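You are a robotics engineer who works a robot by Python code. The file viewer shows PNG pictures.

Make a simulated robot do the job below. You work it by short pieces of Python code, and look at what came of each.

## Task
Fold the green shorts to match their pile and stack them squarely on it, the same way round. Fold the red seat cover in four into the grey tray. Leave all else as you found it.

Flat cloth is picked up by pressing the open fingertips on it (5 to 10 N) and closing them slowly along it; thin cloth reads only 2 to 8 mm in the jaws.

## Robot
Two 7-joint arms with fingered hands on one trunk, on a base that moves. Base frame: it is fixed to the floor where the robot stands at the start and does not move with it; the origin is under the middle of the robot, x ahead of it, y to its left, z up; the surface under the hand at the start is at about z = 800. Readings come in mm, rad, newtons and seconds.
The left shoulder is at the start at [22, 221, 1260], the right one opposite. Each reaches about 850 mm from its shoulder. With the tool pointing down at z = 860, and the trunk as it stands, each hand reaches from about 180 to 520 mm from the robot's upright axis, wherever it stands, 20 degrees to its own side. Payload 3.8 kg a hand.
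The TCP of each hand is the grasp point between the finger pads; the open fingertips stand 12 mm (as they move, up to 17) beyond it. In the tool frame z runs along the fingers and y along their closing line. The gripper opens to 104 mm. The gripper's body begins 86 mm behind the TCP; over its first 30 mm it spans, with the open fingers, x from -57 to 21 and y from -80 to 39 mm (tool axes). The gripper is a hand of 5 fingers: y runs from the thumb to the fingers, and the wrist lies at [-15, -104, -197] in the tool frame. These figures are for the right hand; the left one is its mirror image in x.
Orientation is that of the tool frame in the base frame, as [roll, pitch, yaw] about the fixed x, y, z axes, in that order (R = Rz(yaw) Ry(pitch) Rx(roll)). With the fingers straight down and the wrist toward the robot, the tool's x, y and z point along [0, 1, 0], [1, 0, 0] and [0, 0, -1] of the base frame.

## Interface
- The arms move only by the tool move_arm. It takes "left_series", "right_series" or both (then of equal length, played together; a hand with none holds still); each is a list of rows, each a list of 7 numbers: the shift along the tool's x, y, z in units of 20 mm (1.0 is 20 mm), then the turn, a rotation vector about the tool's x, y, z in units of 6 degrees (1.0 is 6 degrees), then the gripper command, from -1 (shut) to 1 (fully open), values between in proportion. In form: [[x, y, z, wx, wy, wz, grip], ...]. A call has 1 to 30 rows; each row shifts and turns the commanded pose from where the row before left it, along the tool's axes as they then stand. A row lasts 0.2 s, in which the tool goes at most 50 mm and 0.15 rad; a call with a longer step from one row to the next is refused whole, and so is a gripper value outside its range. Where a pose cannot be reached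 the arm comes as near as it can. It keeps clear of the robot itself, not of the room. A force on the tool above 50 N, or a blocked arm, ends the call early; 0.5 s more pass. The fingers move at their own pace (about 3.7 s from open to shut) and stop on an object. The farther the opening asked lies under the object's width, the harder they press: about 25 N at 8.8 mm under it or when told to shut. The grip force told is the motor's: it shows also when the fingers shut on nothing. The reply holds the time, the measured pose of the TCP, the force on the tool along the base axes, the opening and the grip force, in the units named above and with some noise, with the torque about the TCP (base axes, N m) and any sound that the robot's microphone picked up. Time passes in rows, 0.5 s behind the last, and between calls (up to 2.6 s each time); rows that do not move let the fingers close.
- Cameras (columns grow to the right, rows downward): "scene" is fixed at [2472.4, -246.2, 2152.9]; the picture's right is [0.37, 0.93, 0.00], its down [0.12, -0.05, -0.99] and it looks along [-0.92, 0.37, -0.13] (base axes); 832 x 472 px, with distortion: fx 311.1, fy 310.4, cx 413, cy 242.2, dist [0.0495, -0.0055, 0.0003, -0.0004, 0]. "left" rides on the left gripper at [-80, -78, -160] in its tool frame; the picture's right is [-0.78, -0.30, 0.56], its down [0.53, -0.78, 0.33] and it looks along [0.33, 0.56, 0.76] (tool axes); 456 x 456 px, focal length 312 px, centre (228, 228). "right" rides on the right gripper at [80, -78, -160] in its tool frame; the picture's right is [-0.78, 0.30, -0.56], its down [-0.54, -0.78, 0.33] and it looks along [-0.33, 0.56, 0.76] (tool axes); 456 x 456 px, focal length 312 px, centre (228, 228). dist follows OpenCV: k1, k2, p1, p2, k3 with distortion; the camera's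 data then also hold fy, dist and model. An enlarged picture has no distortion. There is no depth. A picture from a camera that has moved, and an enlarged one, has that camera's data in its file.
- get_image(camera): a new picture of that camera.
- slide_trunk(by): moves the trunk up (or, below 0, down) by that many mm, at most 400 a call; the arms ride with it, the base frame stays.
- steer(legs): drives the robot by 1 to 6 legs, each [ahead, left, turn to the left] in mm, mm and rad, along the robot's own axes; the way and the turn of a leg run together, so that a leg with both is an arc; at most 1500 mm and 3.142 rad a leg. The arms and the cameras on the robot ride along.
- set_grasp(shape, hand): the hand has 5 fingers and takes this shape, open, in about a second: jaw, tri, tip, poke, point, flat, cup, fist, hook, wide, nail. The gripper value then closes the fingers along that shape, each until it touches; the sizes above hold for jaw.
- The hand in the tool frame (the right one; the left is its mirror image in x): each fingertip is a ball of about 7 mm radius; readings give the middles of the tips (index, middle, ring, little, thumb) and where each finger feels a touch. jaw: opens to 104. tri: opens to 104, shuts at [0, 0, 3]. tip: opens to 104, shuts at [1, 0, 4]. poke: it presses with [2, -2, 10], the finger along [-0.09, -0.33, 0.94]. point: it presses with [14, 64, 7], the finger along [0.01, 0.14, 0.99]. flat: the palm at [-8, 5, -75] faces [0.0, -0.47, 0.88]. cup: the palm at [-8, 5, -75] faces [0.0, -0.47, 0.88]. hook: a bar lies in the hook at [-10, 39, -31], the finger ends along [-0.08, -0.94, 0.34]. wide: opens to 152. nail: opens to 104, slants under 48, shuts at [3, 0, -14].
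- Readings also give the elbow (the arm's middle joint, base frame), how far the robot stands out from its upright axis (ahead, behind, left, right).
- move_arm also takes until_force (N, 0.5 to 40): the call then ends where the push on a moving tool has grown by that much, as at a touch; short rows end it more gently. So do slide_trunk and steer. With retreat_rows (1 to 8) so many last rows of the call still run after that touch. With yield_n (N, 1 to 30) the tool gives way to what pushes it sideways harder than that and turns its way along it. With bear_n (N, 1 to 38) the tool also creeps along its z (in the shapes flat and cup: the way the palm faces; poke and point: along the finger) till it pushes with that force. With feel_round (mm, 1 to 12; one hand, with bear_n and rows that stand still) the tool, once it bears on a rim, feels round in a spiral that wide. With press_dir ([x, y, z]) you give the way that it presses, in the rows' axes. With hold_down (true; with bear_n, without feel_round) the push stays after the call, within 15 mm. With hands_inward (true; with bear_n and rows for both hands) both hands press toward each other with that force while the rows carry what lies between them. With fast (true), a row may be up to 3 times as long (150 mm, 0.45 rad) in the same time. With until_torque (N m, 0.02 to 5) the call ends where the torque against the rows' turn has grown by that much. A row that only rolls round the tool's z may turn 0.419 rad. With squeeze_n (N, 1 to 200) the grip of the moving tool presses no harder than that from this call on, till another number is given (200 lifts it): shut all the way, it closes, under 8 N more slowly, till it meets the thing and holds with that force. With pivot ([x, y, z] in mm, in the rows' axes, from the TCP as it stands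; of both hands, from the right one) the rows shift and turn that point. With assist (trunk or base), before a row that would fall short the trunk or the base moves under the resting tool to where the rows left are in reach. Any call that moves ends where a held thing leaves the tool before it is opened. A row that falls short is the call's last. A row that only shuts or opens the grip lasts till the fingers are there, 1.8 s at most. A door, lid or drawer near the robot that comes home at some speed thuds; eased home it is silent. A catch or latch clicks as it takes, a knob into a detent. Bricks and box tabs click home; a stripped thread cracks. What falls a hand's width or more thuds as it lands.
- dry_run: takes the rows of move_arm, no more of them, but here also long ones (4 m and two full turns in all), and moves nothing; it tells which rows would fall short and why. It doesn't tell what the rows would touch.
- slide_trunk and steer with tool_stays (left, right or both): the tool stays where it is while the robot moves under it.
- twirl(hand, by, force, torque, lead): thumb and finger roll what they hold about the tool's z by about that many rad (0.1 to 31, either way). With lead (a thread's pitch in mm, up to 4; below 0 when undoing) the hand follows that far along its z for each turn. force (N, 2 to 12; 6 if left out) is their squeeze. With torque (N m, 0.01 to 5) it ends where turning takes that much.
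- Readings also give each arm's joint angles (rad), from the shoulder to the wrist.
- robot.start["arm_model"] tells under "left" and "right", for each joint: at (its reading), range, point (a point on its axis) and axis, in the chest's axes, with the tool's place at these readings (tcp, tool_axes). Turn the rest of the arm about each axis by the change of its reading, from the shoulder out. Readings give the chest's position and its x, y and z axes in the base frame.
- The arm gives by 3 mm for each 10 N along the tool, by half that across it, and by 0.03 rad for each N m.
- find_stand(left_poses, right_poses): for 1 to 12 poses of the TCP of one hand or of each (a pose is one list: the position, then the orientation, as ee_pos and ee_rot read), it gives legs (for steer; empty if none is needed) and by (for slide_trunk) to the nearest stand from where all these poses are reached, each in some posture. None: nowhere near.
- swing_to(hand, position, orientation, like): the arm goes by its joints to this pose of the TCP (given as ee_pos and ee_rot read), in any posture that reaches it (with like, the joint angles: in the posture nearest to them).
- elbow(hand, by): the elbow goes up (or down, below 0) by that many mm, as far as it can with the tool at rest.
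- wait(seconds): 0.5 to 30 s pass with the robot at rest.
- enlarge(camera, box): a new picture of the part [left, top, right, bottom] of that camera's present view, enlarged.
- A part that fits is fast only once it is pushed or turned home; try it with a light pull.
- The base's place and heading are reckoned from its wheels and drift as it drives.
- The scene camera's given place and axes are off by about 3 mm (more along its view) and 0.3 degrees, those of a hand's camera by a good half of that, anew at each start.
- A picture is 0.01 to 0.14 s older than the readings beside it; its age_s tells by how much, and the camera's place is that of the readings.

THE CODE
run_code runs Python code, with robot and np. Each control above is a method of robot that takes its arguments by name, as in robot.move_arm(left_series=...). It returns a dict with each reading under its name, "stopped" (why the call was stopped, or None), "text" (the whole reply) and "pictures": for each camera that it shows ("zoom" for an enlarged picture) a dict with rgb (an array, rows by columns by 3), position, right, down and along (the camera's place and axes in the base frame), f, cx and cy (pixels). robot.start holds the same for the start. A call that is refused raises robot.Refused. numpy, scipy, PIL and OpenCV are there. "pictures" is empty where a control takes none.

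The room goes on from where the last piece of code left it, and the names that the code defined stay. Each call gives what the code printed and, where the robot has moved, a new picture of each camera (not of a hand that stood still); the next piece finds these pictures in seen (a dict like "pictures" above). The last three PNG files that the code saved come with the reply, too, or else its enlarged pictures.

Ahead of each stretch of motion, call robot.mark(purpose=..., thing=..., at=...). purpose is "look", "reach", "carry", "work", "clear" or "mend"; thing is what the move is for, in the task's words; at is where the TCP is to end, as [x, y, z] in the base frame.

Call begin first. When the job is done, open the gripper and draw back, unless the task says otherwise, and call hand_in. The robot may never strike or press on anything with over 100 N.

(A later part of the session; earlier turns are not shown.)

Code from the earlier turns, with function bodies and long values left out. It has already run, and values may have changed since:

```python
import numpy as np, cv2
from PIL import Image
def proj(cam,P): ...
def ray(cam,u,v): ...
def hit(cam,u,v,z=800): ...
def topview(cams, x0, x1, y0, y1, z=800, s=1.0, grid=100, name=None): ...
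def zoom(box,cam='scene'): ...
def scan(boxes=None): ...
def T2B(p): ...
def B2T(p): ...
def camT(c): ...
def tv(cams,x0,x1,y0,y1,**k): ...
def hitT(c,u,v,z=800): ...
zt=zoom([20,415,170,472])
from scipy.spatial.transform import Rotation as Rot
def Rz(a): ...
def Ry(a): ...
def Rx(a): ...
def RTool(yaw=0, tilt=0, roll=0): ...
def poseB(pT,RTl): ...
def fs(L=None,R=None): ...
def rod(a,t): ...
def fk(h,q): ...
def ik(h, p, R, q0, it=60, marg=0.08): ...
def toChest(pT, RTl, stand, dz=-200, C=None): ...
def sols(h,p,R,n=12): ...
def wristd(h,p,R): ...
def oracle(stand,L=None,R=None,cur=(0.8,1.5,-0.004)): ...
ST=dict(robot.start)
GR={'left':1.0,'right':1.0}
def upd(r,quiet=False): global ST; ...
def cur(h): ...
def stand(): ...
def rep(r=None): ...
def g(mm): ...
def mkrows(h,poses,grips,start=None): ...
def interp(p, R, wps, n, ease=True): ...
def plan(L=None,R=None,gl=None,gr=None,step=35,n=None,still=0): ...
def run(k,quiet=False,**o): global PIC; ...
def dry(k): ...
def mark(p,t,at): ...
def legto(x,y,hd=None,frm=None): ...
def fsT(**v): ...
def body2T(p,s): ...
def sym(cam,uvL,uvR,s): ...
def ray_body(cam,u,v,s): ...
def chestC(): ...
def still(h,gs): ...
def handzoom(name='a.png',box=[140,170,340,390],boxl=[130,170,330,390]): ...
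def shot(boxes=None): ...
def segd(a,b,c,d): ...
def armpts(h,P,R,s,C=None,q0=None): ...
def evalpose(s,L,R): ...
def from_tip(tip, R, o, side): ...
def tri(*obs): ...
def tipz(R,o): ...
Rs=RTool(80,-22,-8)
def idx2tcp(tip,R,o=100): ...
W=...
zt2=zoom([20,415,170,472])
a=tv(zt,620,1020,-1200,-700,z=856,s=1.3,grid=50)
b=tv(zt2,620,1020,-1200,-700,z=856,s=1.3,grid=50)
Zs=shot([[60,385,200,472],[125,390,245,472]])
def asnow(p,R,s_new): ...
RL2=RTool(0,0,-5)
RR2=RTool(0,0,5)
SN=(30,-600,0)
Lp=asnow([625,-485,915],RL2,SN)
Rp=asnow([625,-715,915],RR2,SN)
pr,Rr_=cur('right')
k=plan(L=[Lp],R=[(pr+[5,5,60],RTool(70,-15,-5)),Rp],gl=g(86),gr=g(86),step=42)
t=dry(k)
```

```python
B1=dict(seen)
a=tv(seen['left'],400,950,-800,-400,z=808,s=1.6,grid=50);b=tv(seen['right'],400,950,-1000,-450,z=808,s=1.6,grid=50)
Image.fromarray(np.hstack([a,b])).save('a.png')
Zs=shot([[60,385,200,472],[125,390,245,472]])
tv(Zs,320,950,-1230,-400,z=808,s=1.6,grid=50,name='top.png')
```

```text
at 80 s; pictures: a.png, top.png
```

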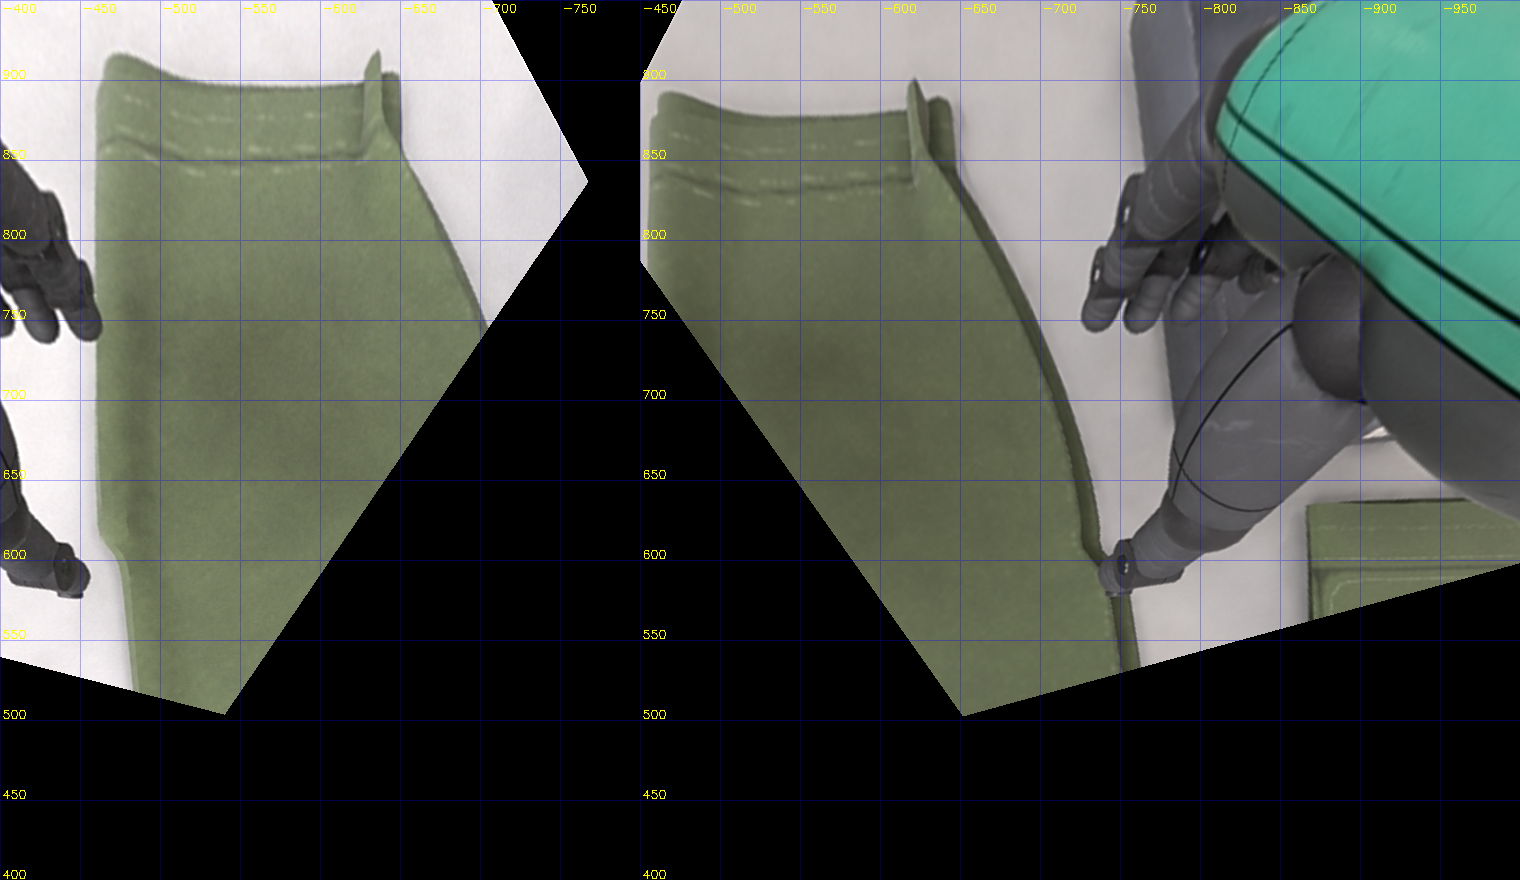

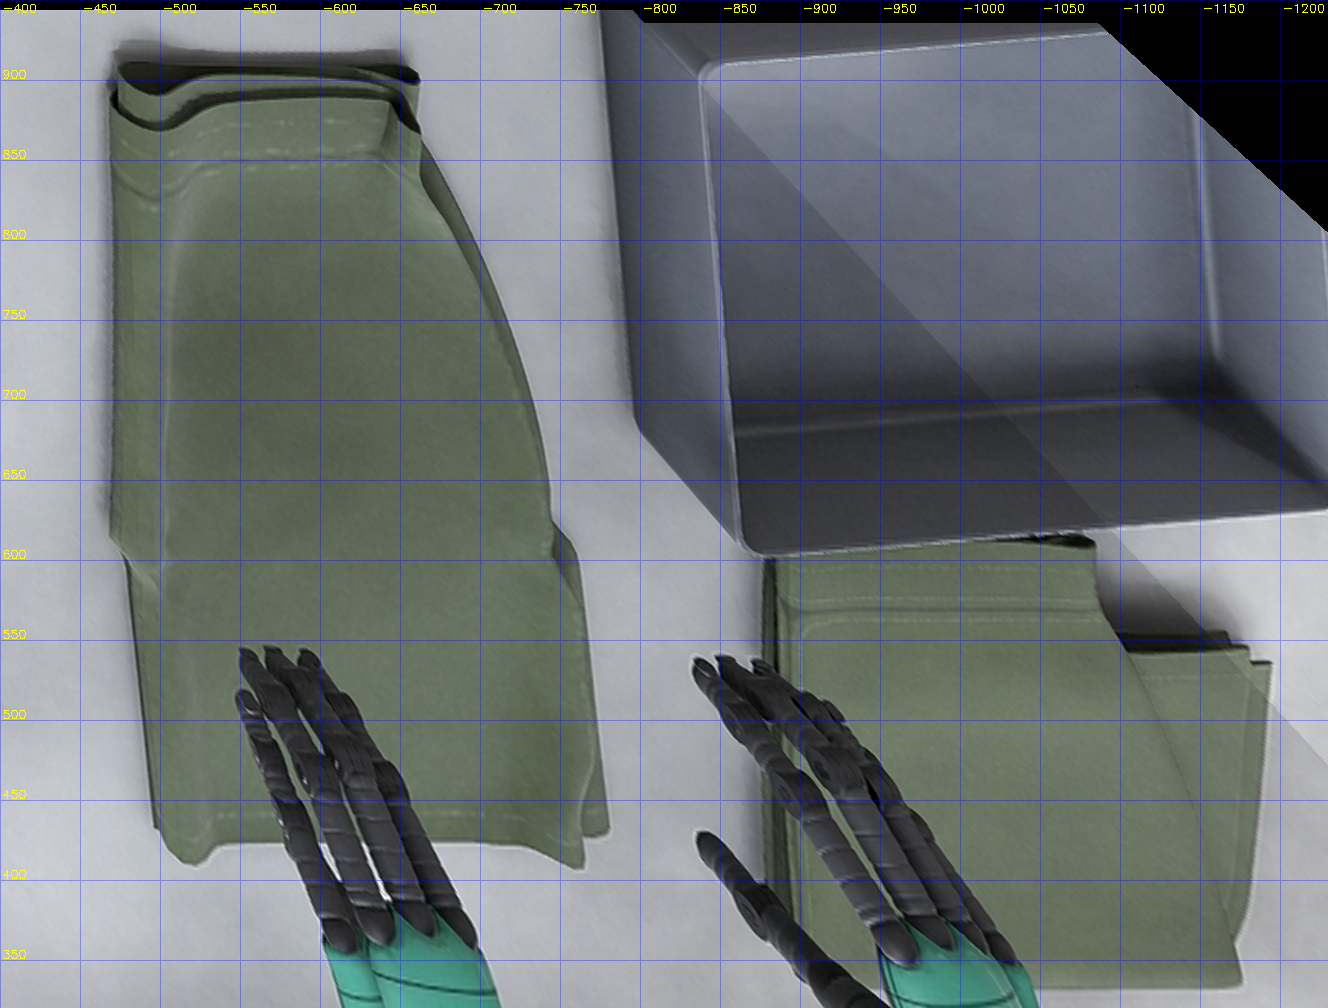

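```python
def both(x,z,tilt=0,yl=-497,yr=-695,dx=-3):
    return ([x,yl,z],RTool(0,tilt,-5)),([x+dx,yr,z],RTool(0,tilt,5))
s=stand()
pts=[both(629,815),both(660,1090,15),both(700,1075,20),both(660,1000,25),both(560,842,45),both(500,860,45)]
k=plan(L=[p[0] for p in pts],R=[p[1] for p in pts],n=30);dry(k)
for p in pts: evalpose(s,*p)
```

```text
dry: left hand would fall short: row 29, 30 (row 29: joint 4 at its end (1 is at the shoulder); short by 15.0 mm and 0.0 rad; the last pose is in reach with the trunk moved by 50.0 mm; with assist the robot looks for a place from which the rows are in reach)
right hand would fall short: row 29, 30 (row 29: joint 4 at its end (1 is at the shoulder); short by 17.0 mm and 0.0 rad; the last pose is in reach with the trunk moved by 50.0 mm; with assist the robot looks for a place from which the rows are in reach)
left fingertips at the last pose, as now bent (base frame): [[311.0, -668.0, 893.0], [318.0, -653.0, 892.0], [324.0, -637.0, 894.0], [320.0, -618.0, 905.0], [246.0, -636.0, 822.0]]
right fingertips at the last pose, as now bent (base frame): [[238.0, -839.0, 893.0], [233.0, -855.0, 892.0], [226.0, -870.0, 894.0], [210.0, -882.0, 905.0], [169.0, -818.0, 822.0]]
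[  31. -598.    0.] err 0.001 0.001 gap 66 qL [ 1.43  0.74 -1.18  1.86  0.79 -1.35  1.07] qR [-0.84  2.49  0.95  1.88  1.14 -0.87  1.47] elb [ 334. -201.  957.] [ 348. -978. 1134.]
[  31. -598.    0.] err 0.0 0.001 gap 66 qL [ 1.87  0.6  -0.98  1.7   0.93 -1.59  0.91] qR [-0.45  2.49  1.13  1.72  1.47 -1.05  1.15] elb [ 370. -232. 1064.] [ 293. -977. 1219.]
[  31. -598.    0.] err 0.0 0.0 gap 66 qL [ 1.82  0.59 -1.01  1.65  0.82 -1.45  0.89] qR [-0.61  2.49  1.22  1.67  1.27 -1.02  1.18] elb [ 372. -236. 1051.] [ 318. -976. 1191.]
[  31. -598.    0.] err 0.0 0.0 gap 66 qL [ 1.64  0.76 -1.07  1.99  0.64 -1.38  1.1 ] qR [-0.4   2.49  0.85  2.01  0.97 -0.86  1.67] elb [ 342. -194. 1009.] [ 288. -980. 1220.]
[  31. -598.    0.] err 0.0 0.0 gap 66 qL [ 1.11  0.99 -1.37  2.4  -0.43 -1.29  1.59] qR [-0.9   2.49  0.67  2.41 -0.13 -1.54  2.29] elb [ 255. -149.  922.] [ 352. -983. 1114.]
[  31. -598.    0.] err 0.151 0.171 gap 66 qL [ 1.38  0.91 -1.74  2.43 -0.49 -1.53  1.74] qR [-1.07  2.49  0.81  2.43 -0.19 -1.74  2.19] elb [ 294. -165.  946.] [ 362. -981. 1076.]
at 80 s; pictures: scene
```

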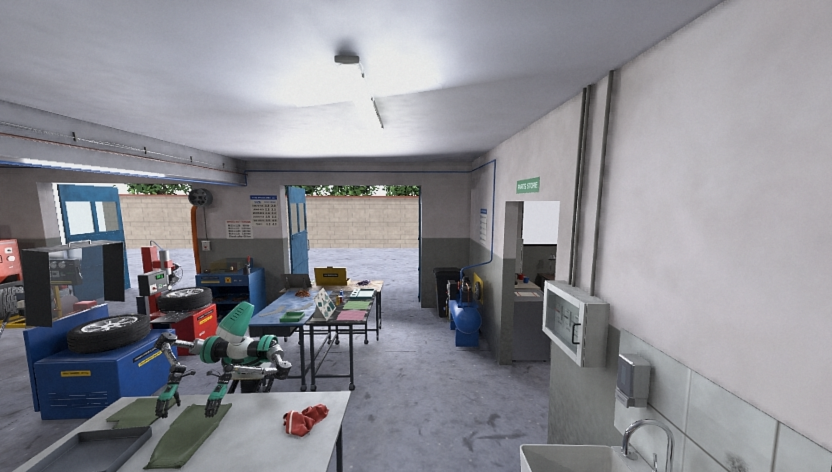

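```python
L,R=both(629,826,0,-497,-693)
mark('reach','green shorts',[626,-693,815])
k=plan(L=[L],R=[R],n=5)
run(k,quiet=True)
run({'left_series':still('left',[g(86)]*7),'right_series':still('right',[g(86)]*7)},bear_n=9)
handzoom(boxl=[130,150,350,420],box=[120,150,340,420])
```

```text
left [ 630.  -498.5  814.9] z [ 0.01 -0.08 -1.  ] y [1.   0.   0.01] F [-0.3  0.2  8.3] open 86.5 gf 0.1 q [ 1.42  0.73 -1.17  1.86  0.77 -1.36  1.08]
right [ 626.  -691.9  810.3] z [ 0.01  0.09 -1.  ] y [ 1.   -0.    0.01] F [ 0.6 -0.7  8. ] open 86.8 gf 0.0 q [-0.87  2.49  0.96  1.88  1.11 -0.88  1.5 ]
stand [ 3.090e+01 -5.983e+02  4.000e-01] chest [  78. -600. 1052.] t 83.5
  | left joints allow a turn about the tool's z of: [2.793, -2.618] / right joints allow a turn about the tool's z of: [0.524, -0.524] / stops so far: 1
at 83 s; pictures: scene, right, left, a.png
```

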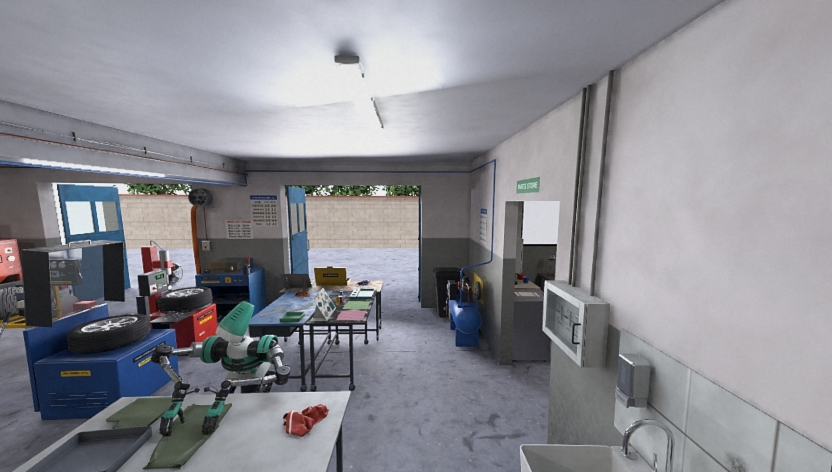

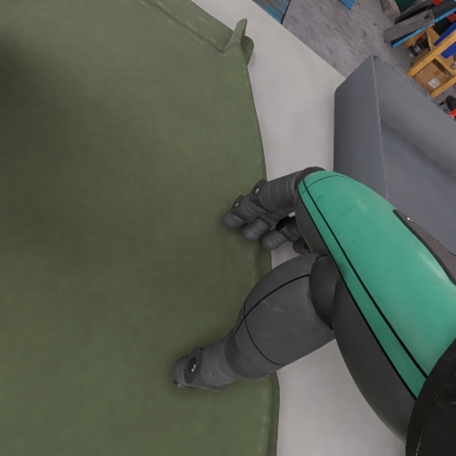

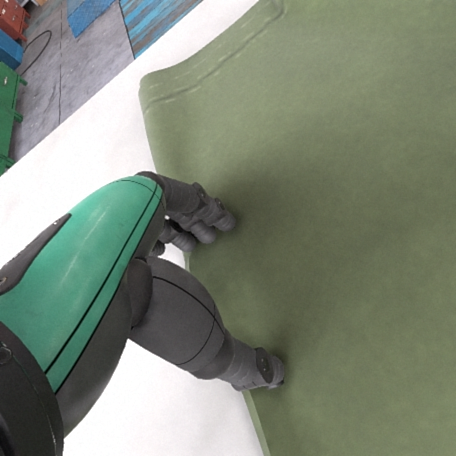

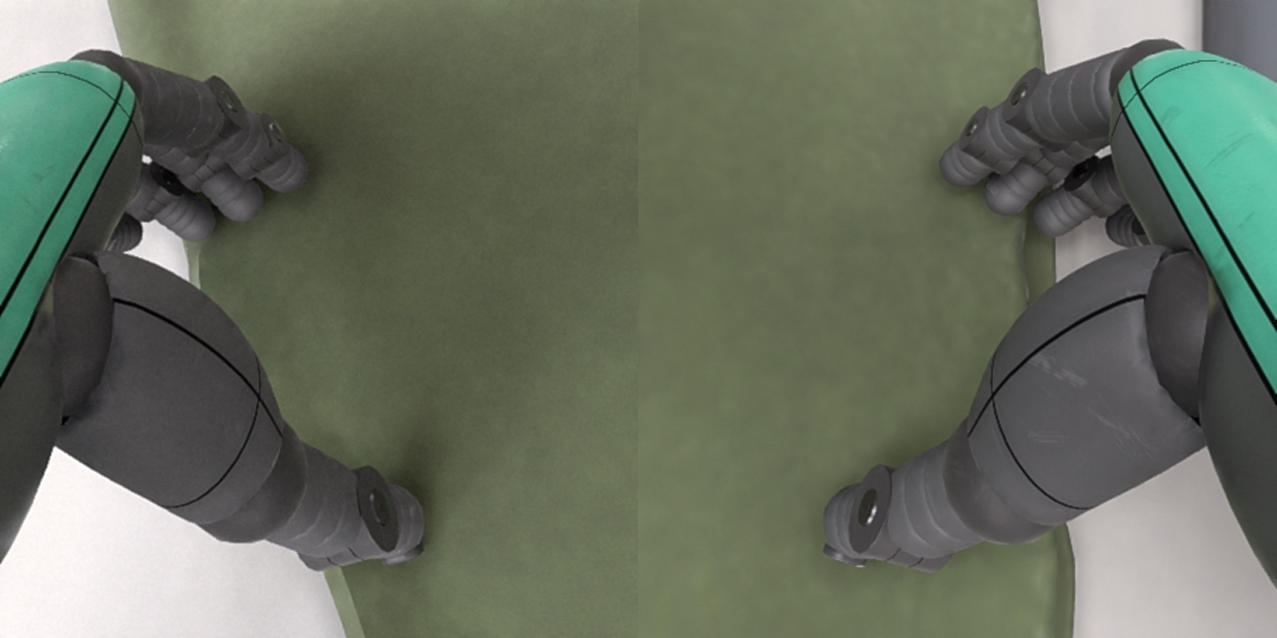

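```python
ops=list(range(86,2,-6))
gs=[g(v) for v in ops]+[-1,-1]
kk={h+'_series':still(h,gs) for h in GR}
w=Rot.from_matrix(RTool(0,0).T@RTool(0,0.8)).as_rotvec()/np.radians(6)
for h in GR: kk[h+'_series'][0][3:6]=[float(x) for x in w]
mark('work','green shorts',[626,-693,813])
run(kk,bear_n=9)
Image.fromarray(cv2.resize(zoom([125,390,245,472])['rgb'],None,fx=1.5,fy=1.5,interpolation=cv2.INTER_CUBIC)).save('b.png')
handzoom(boxl=[130,150,350,420],box=[120,150,340,420])
```

```text
left [ 630.  -498.8  814.7] z [ 0.02 -0.08 -1.  ] y [1.   0.   0.02] F [ 0.8 -0.1  8.5] open 14.0 gf 25.2 q [ 1.42  0.73 -1.17  1.87  0.76 -1.35  1.08]
right [ 627.2 -690.1  810.4] z [ 0.02  0.09 -1.  ] y [ 1.   -0.    0.02] F [ 1.5  0.3 10.2] open 13.7 gf 25.0 q [-0.87  2.5   0.95  1.88  1.08 -0.88  1.52]
stand [ 3.090e+01 -5.983e+02  4.000e-01] chest [  78. -600. 1052.] t 89.2
  | left joints allow a turn about the tool's z of: [2.793, -2.443] / right joints allow a turn about the tool's z of: [0.524, -0.524] / stops so far: 1
at 89 s; pictures: scene, right, left, b.png, a.png
```

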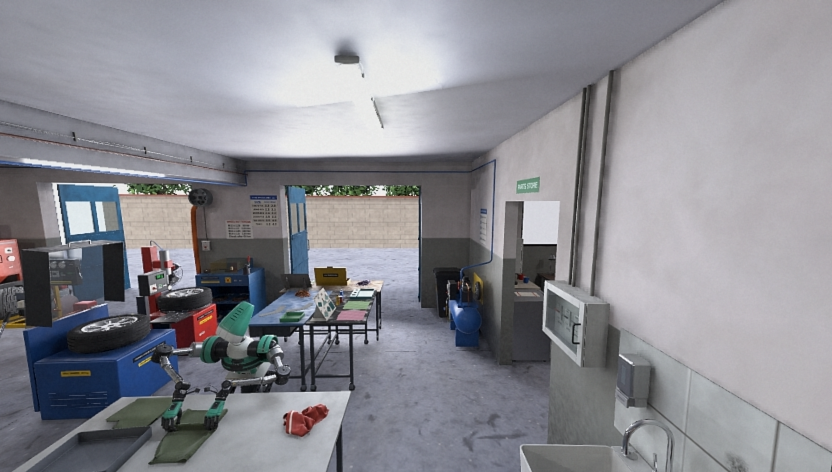

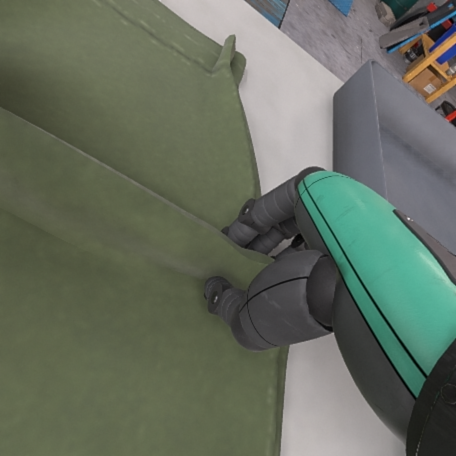

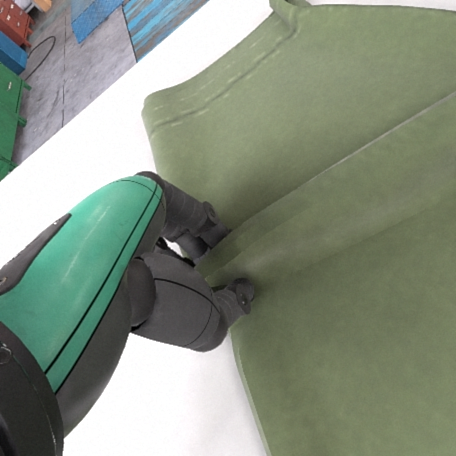

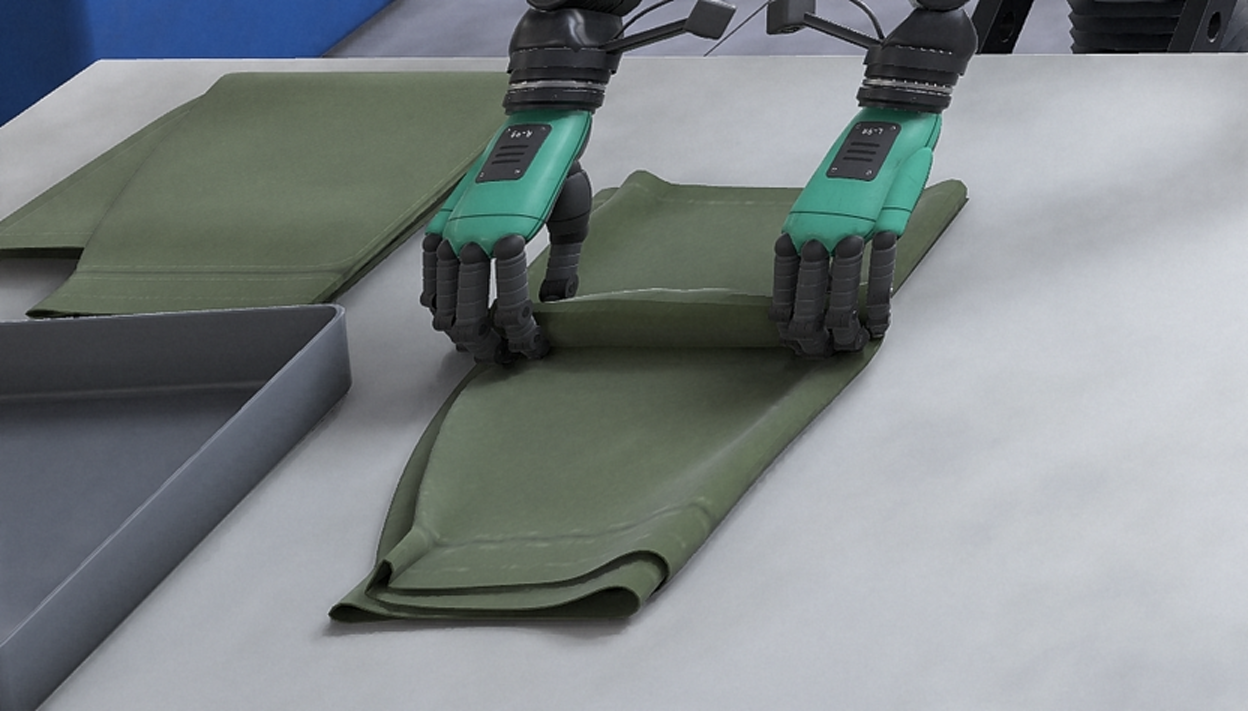

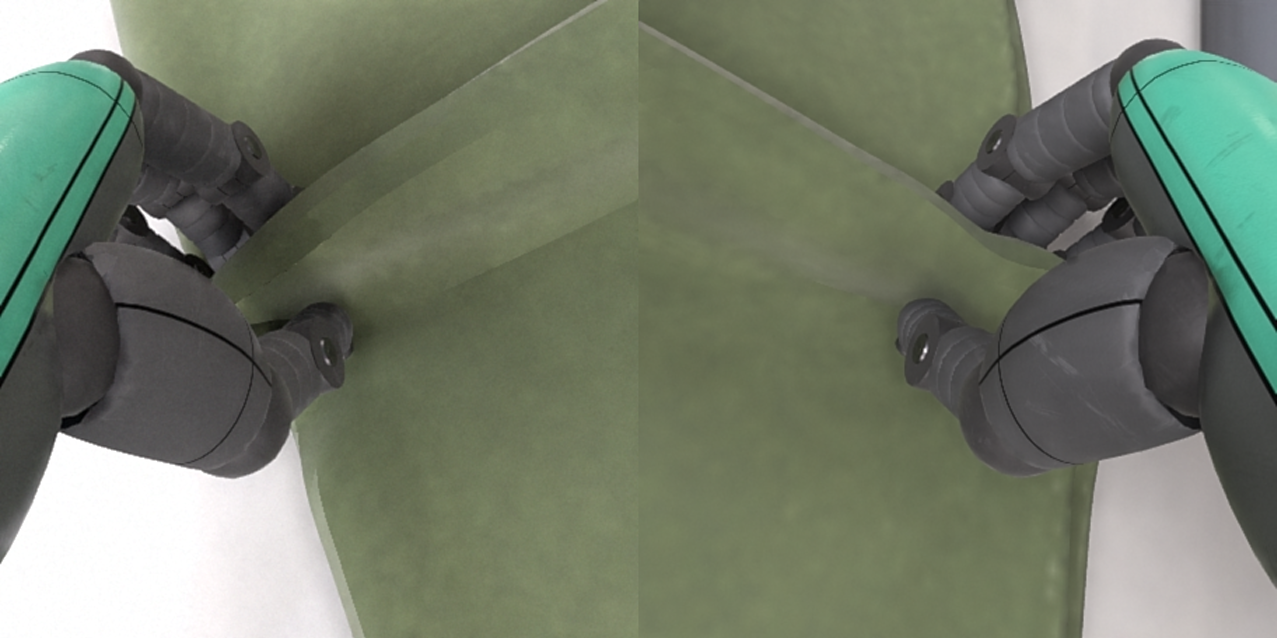

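```python
pl,Rl=cur('left');pr,Rr_=cur('right')
mark('carry','green shorts',pr+[0,0,110])
k=plan(L=[(pl+[0,0,108],Rl)],R=[(pr+[0,0,108],Rr_)],n=8)
run(k)
Image.fromarray(cv2.resize(zoom([125,380,255,472])['rgb'],None,fx=1.5,fy=1.5,interpolation=cv2.INTER_CUBIC)).save('b.png')
```

```text
left [ 630.5 -498.4  916.4] z [ 0.01 -0.08 -1.  ] y [1.   0.   0.01] F [ 0.3 -0.6 -0.8] open 8.4 gf 24.9 q [ 1.59  0.7  -1.07  1.85  0.93 -1.53  1.02]
right [ 627.4 -691.6  912.1] z [ 0.01  0.08 -1.  ] y [ 1.   -0.    0.01] F [ 0.1  0.7 -1.1] open 10.4 gf 25.3 q [-0.68  2.47  1.03  1.87  1.37 -0.99  1.31]
stand [ 3.090e+01 -5.983e+02  4.000e-01] chest [  80. -600. 1052.] t 91.4
  | left joints allow a turn about the tool's z of: [2.443, -2.269] / right joints allow a turn about the tool's z of: [0.524, -1.745] / stops so far: 1
at 91 s; pictures: scene, right, left, b.png
```

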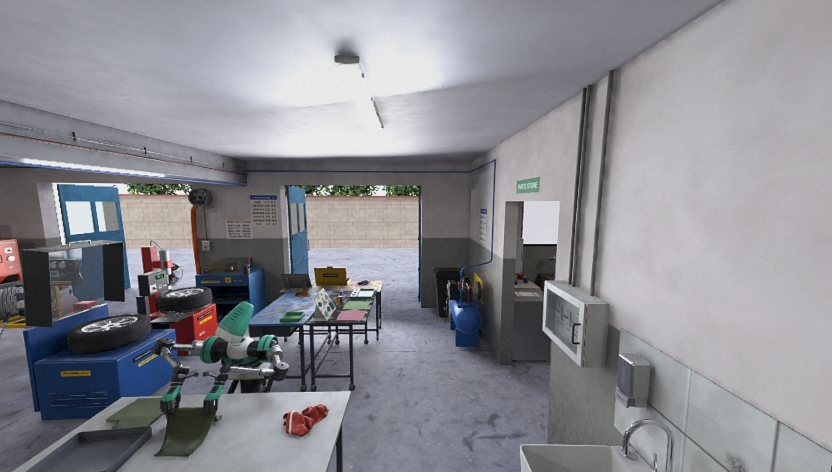

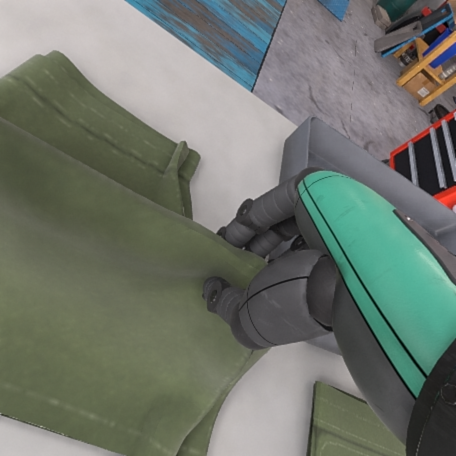

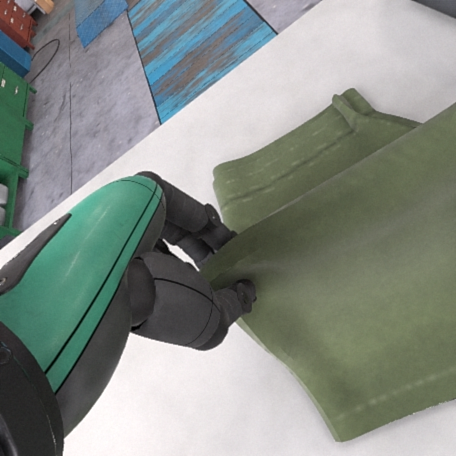

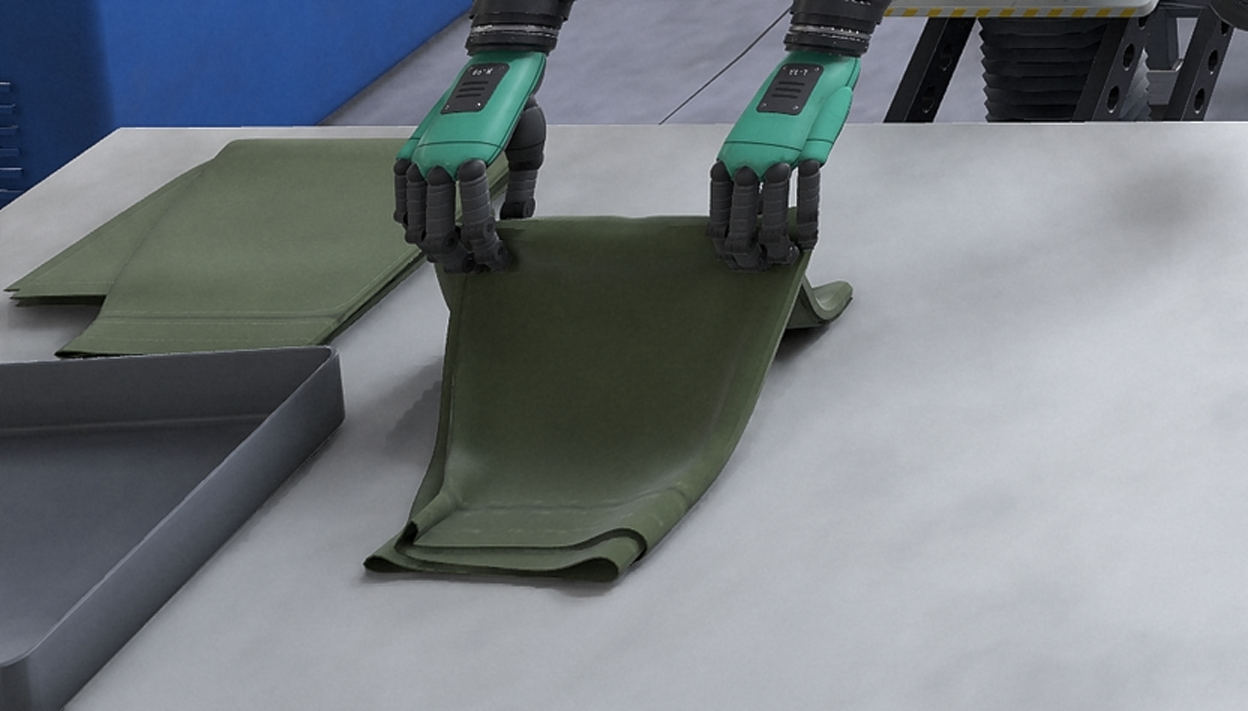

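```python
def pair(x,z,tilt,dy=0,dxr=-3):
    return ([x,-498.4+dy,z+2],RTool(0,tilt,-5)),([x+dxr,-691.6+dy,z-2],RTool(0,tilt,5))
p1=pair(640,1020,4);p2=pair(700,1120,14)
k=plan(L=[p1[0],p2[0]],R=[p1[1],p2[1]],n=12)
t=dry(k)
if 'every row' in t:
    mark('carry','green shorts',p2[1][0]);run(k)
    zc=zoom([100,340,280,472]);Image.fromarray(cv2.resize(zc['rgb'],None,fx=1.5,fy=1.5,interpolation=cv2.INTER_CUBIC)).save('b.png')
```

```text
dry: every row is in reach
left fingertips at the last pose, as now bent (base frame): [[473.0, -736.0, 1122.0], [478.0, -719.0, 1120.0], [481.0, -701.0, 1121.0], [484.0, -685.0, 1132.0], [457.0, -725.0, 1121.0]]
right fingertips at the last pose, as now bent (base frame): [[404.0, -901.0, 1119.0], [397.0, -919.0, 1117.0], [385.0, -933.0, 1118.0], [378.0, -947.0, 1128.0], [384.0, -900.0, 1118.0]]
left [ 700.6 -499.2 1121.5] z [ 0.24 -0.08 -0.97] y [ 0.97 -0.01  0.24] F [-0.1 -1.6 -1. ] open 5.9 gf 24.9 q [ 1.95  0.47 -0.97  1.43  0.93 -1.57  0.77]
right [ 698.2 -692.8 1116.7] z [ 0.24  0.09 -0.97] y [ 0.97 -0.    0.24] F [ 0.3  2.6 -1.5] open 10.1 gf 24.6 q [-0.64  2.56  1.37  1.46  1.44 -1.17  0.98]
stand [ 3.090e+01 -5.983e+02  4.000e-01] chest [  80. -601. 1052.] t 94.2
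  | left joints allow a turn about the tool's z of: [1.571, -1.396] / right joints allow a turn about the tool's z of: [0.0, -1.047] / stops so far: 1
at 94 s; pictures: scene, right, left, b.png
```

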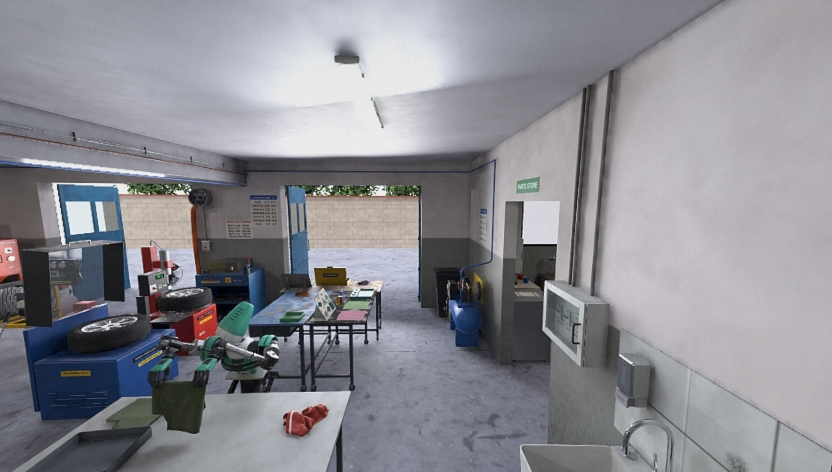

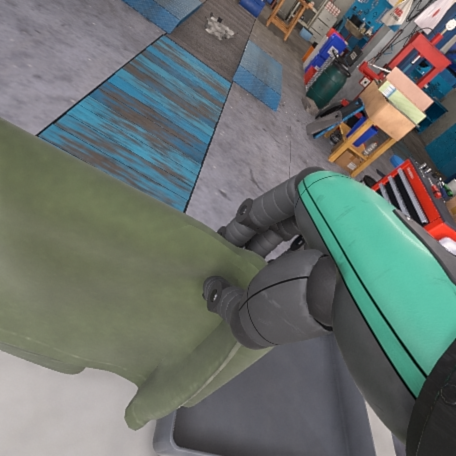

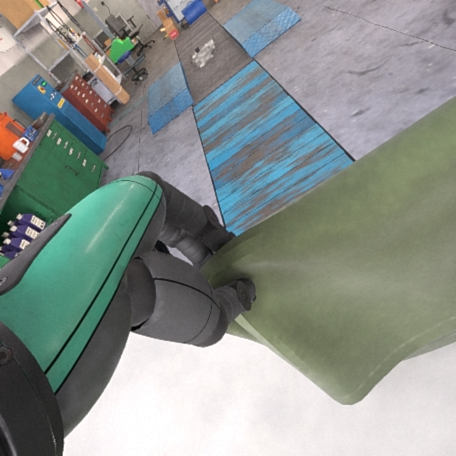

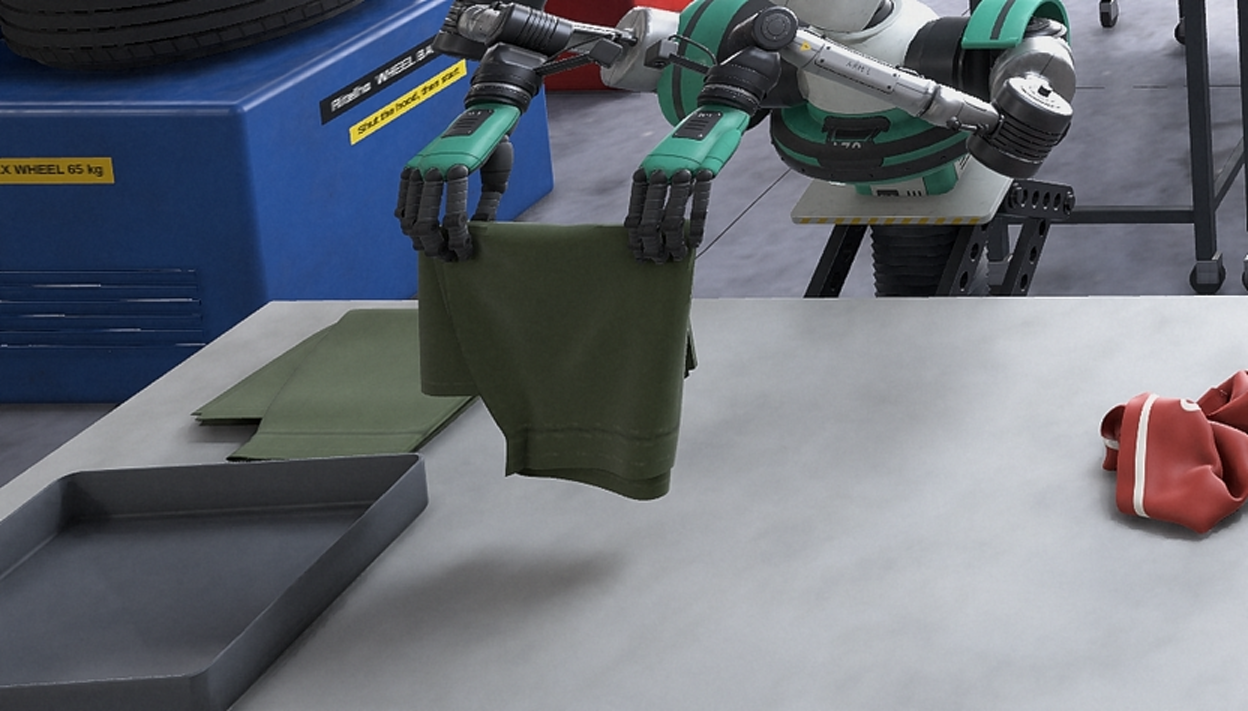

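```python
def hitx(c,u,v,x):
    c=camT(c);d=ray(c,u,v);return (c['position']+(x-c['position'][0])/d[0]*d).round()
for uv,x in [((508,476),700),((650,498),715),((422,394),690),((695,255),700),((420,255),700)]: print(hitx(zc,uv[0]/1.5,uv[1]/1.5,x))
s=stand()
mark('carry','green shorts',[708,-1097,1117])
r=upd(robot.steer(legs=[legto(s[0]+10,s[1]-405)]))
zc=zoom([30,330,230,472]);Image.fromarray(cv2.resize(zc['rgb'],None,fx=1.5,fy=1.5,interpolation=cv2.INTER_CUBIC)).save('b.png')
```

```text
[ 700. -694.  855.]
[ 715. -532.  840.]
[ 690. -785.  943.]
[ 700. -471. 1110.]
[ 700. -762. 1110.]
left [ 709.1 -901.1 1121. ] z [ 0.24 -0.09 -0.97] y [ 0.97 -0.01  0.24] F [-0.4 -2.2 -1.5] open 5.9 gf 24.7 q [ 1.95  0.48 -0.97  1.44  0.93 -1.57  0.77]
right [  706.  -1095.1  1117.2] z [ 0.24  0.09 -0.97] y [ 0.97 -0.01  0.24] F [ 0.3  3.2 -1.5] open 10.1 gf 25.2 q [-0.64  2.56  1.36  1.46  1.44 -1.17  0.98]
stand [   40.3 -1002.3     0. ] chest [   88. -1000.  1052.] t 97.7
  | stops so far: 1
at 98 s; pictures: scene, right, left, b.png
```

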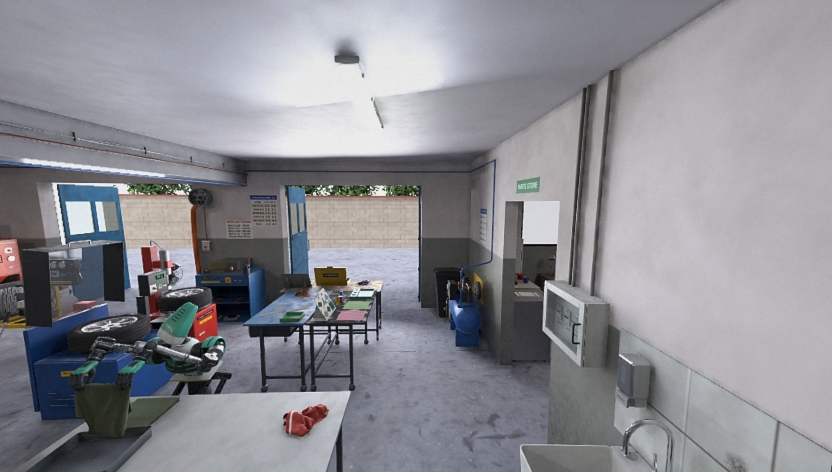

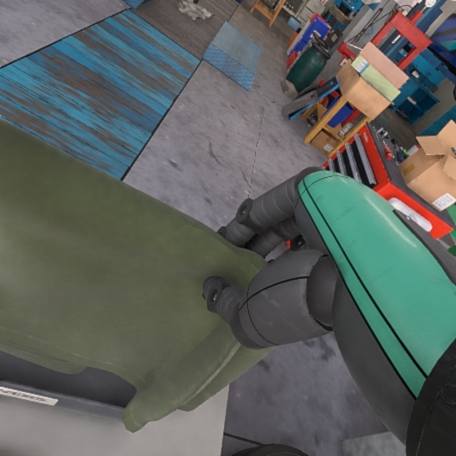

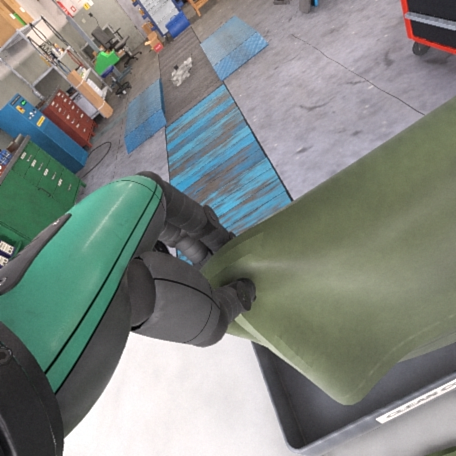

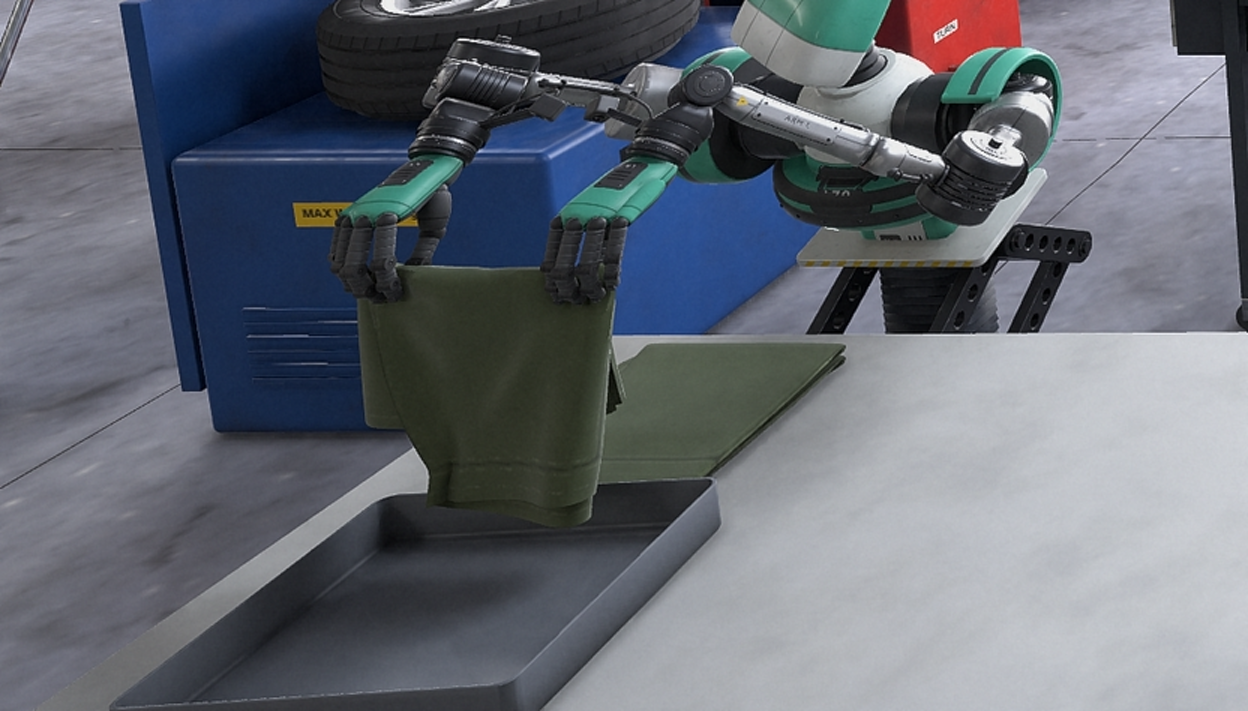

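```python
def pair(x,z,tilt,yc=-990,sep=191,dxr=-3):
    return ([x,yc+sep/2,z+2],RTool(0,tilt,-5)),([x+dxr,yc-sep/2,z-2],RTool(0,tilt,5))
p1=pair(750,1100,22);p2=pair(785,1055,28)
k=plan(L=[p1[0],p2[0]],R=[p1[1],p2[1]],n=7)
t=dry(k)
if 'every row' in t:
    mark('carry','green shorts',[610,-1085,1053]);run(k)
    s=stand();r=upd(robot.steer(legs=[legto(s[0]-170,s[1])]))
    zc=zoom([50,350,200,472]);Image.fromarray(cv2.resize(zc['rgb'],None,fx=1.5,fy=1.5,interpolation=cv2.INTER_CUBIC)).save('b.png')
```

```text
dry: right hand would fall short: row 3 (row 3: joint 2 at its end (1 is at the shoulder); short by 9.0 mm and 0.035 rad; another posture of the arm reaches the last pose; with assist the robot looks for a place from which the rows are in reach)
left fingertips at the last pose, as now bent (base frame): [[405.0, -1134.0, 1061.0], [409.0, -1118.0, 1058.0], [410.0, -1100.0, 1058.0], [411.0, -1083.0, 1068.0], [388.0, -1125.0, 1055.0]]
right fingertips at the last pose, as now bent (base frame): [[335.0, -1297.0, 1058.0], [328.0, -1315.0, 1056.0], [316.0, -1329.0, 1056.0], [306.0, -1342.0, 1066.0], [316.0, -1296.0, 1052.0]]
at 99 s; pictures: scene
```

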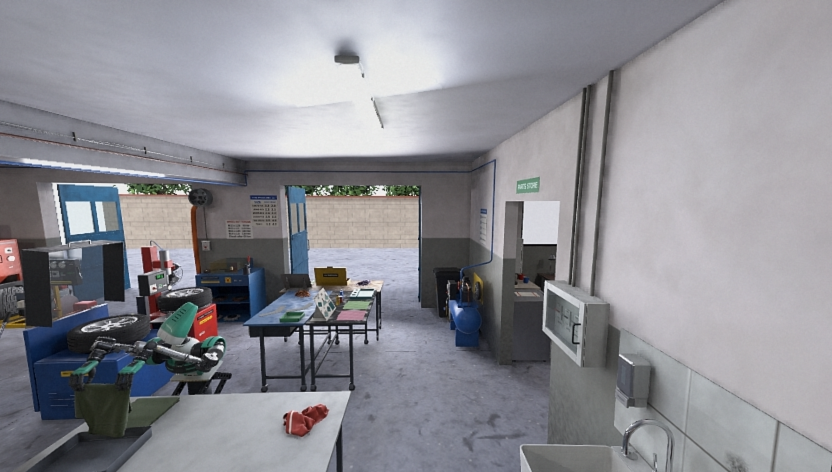

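```python
for a,b,n in [((715,1095,24),(770,1055,30),8),((712,1090,26),(750,1055,30),8),((725,1090,26),(785,1055,32),10)]:
    p1=pair(*a);p2=pair(*b)
    k=plan(L=[p1[0],p2[0]],R=[p1[1],p2[1]],n=n)
    print(a,b,robot.dry_run(**k)['text'].split('\n')[0])
```

```text
(715, 1095, 24) (770, 1055, 30) every row is in reach
(712, 1090, 26) (750, 1055, 30) every row is in reach
(725, 1090, 26) (785, 1055, 32) every row is in reach
at 99 s; pictures: scene
```

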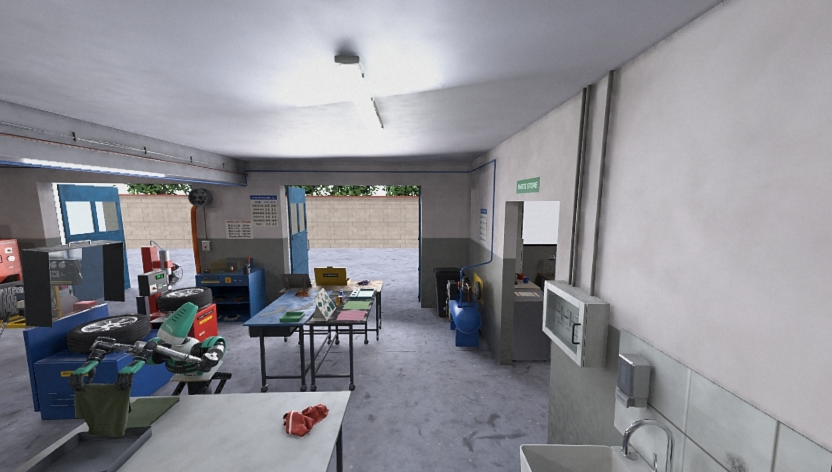

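```python
mark('carry','green shorts',[610,-1085,1053]);run(k)
s=stand();r=upd(robot.steer(legs=[legto(s[0]-175,s[1])]))
zc=zoom([50,350,200,472]);Image.fromarray(cv2.resize(zc['rgb'],None,fx=1.5,fy=1.5,interpolation=cv2.INTER_CUBIC)).save('b.png')
```

```text
left [ 783.9 -894.4 1057.8] z [ 0.53 -0.09 -0.84] y [ 0.85 -0.    0.53] F [-0.1 -1.2 -1.2] open 5.9 gf 25.3 q [ 1.74  0.56 -1.06  1.52  0.59 -1.15  0.9 ]
right [  781.2 -1085.5  1053.5] z [ 0.53  0.09 -0.84] y [0.85 0.   0.53] F [ 0.6  2.5 -1.6] open 10.4 gf 25.4 q [-0.84  2.56  1.3   1.52  0.86 -0.88  1.32]
stand [   40.3 -1002.3     0. ] chest [   87. -1000.  1053.] t 101.6
  | left joints allow a turn about the tool's z of: [1.745, -1.745] / right joints allow a turn about the tool's z of: [0.0, -0.524] / stops so far: 1
left [ 609.4 -898.6 1055.5] z [ 0.52 -0.09 -0.85] y [ 0.85 -0.    0.53] F [-0.1 -0.9 -1.2] open 5.9 gf 25.2 q [ 1.74  0.56 -1.06  1.52  0.59 -1.15  0.9 ]
right [  605.5 -1089.6  1052. ] z [ 0.53  0.09 -0.84] y [ 0.85 -0.    0.53] F [ 0.8  2.7 -1.5] open 10.4 gf 25.4 q [-0.84  2.56  1.3   1.53  0.86 -0.88  1.32]
stand [-1.365e+02 -9.981e+02 -3.000e-01] chest [  -88. -1000.  1052.] t 103.9
  | stops so far: 1
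at 104 s; pictures: scene, right, left, b.png
```

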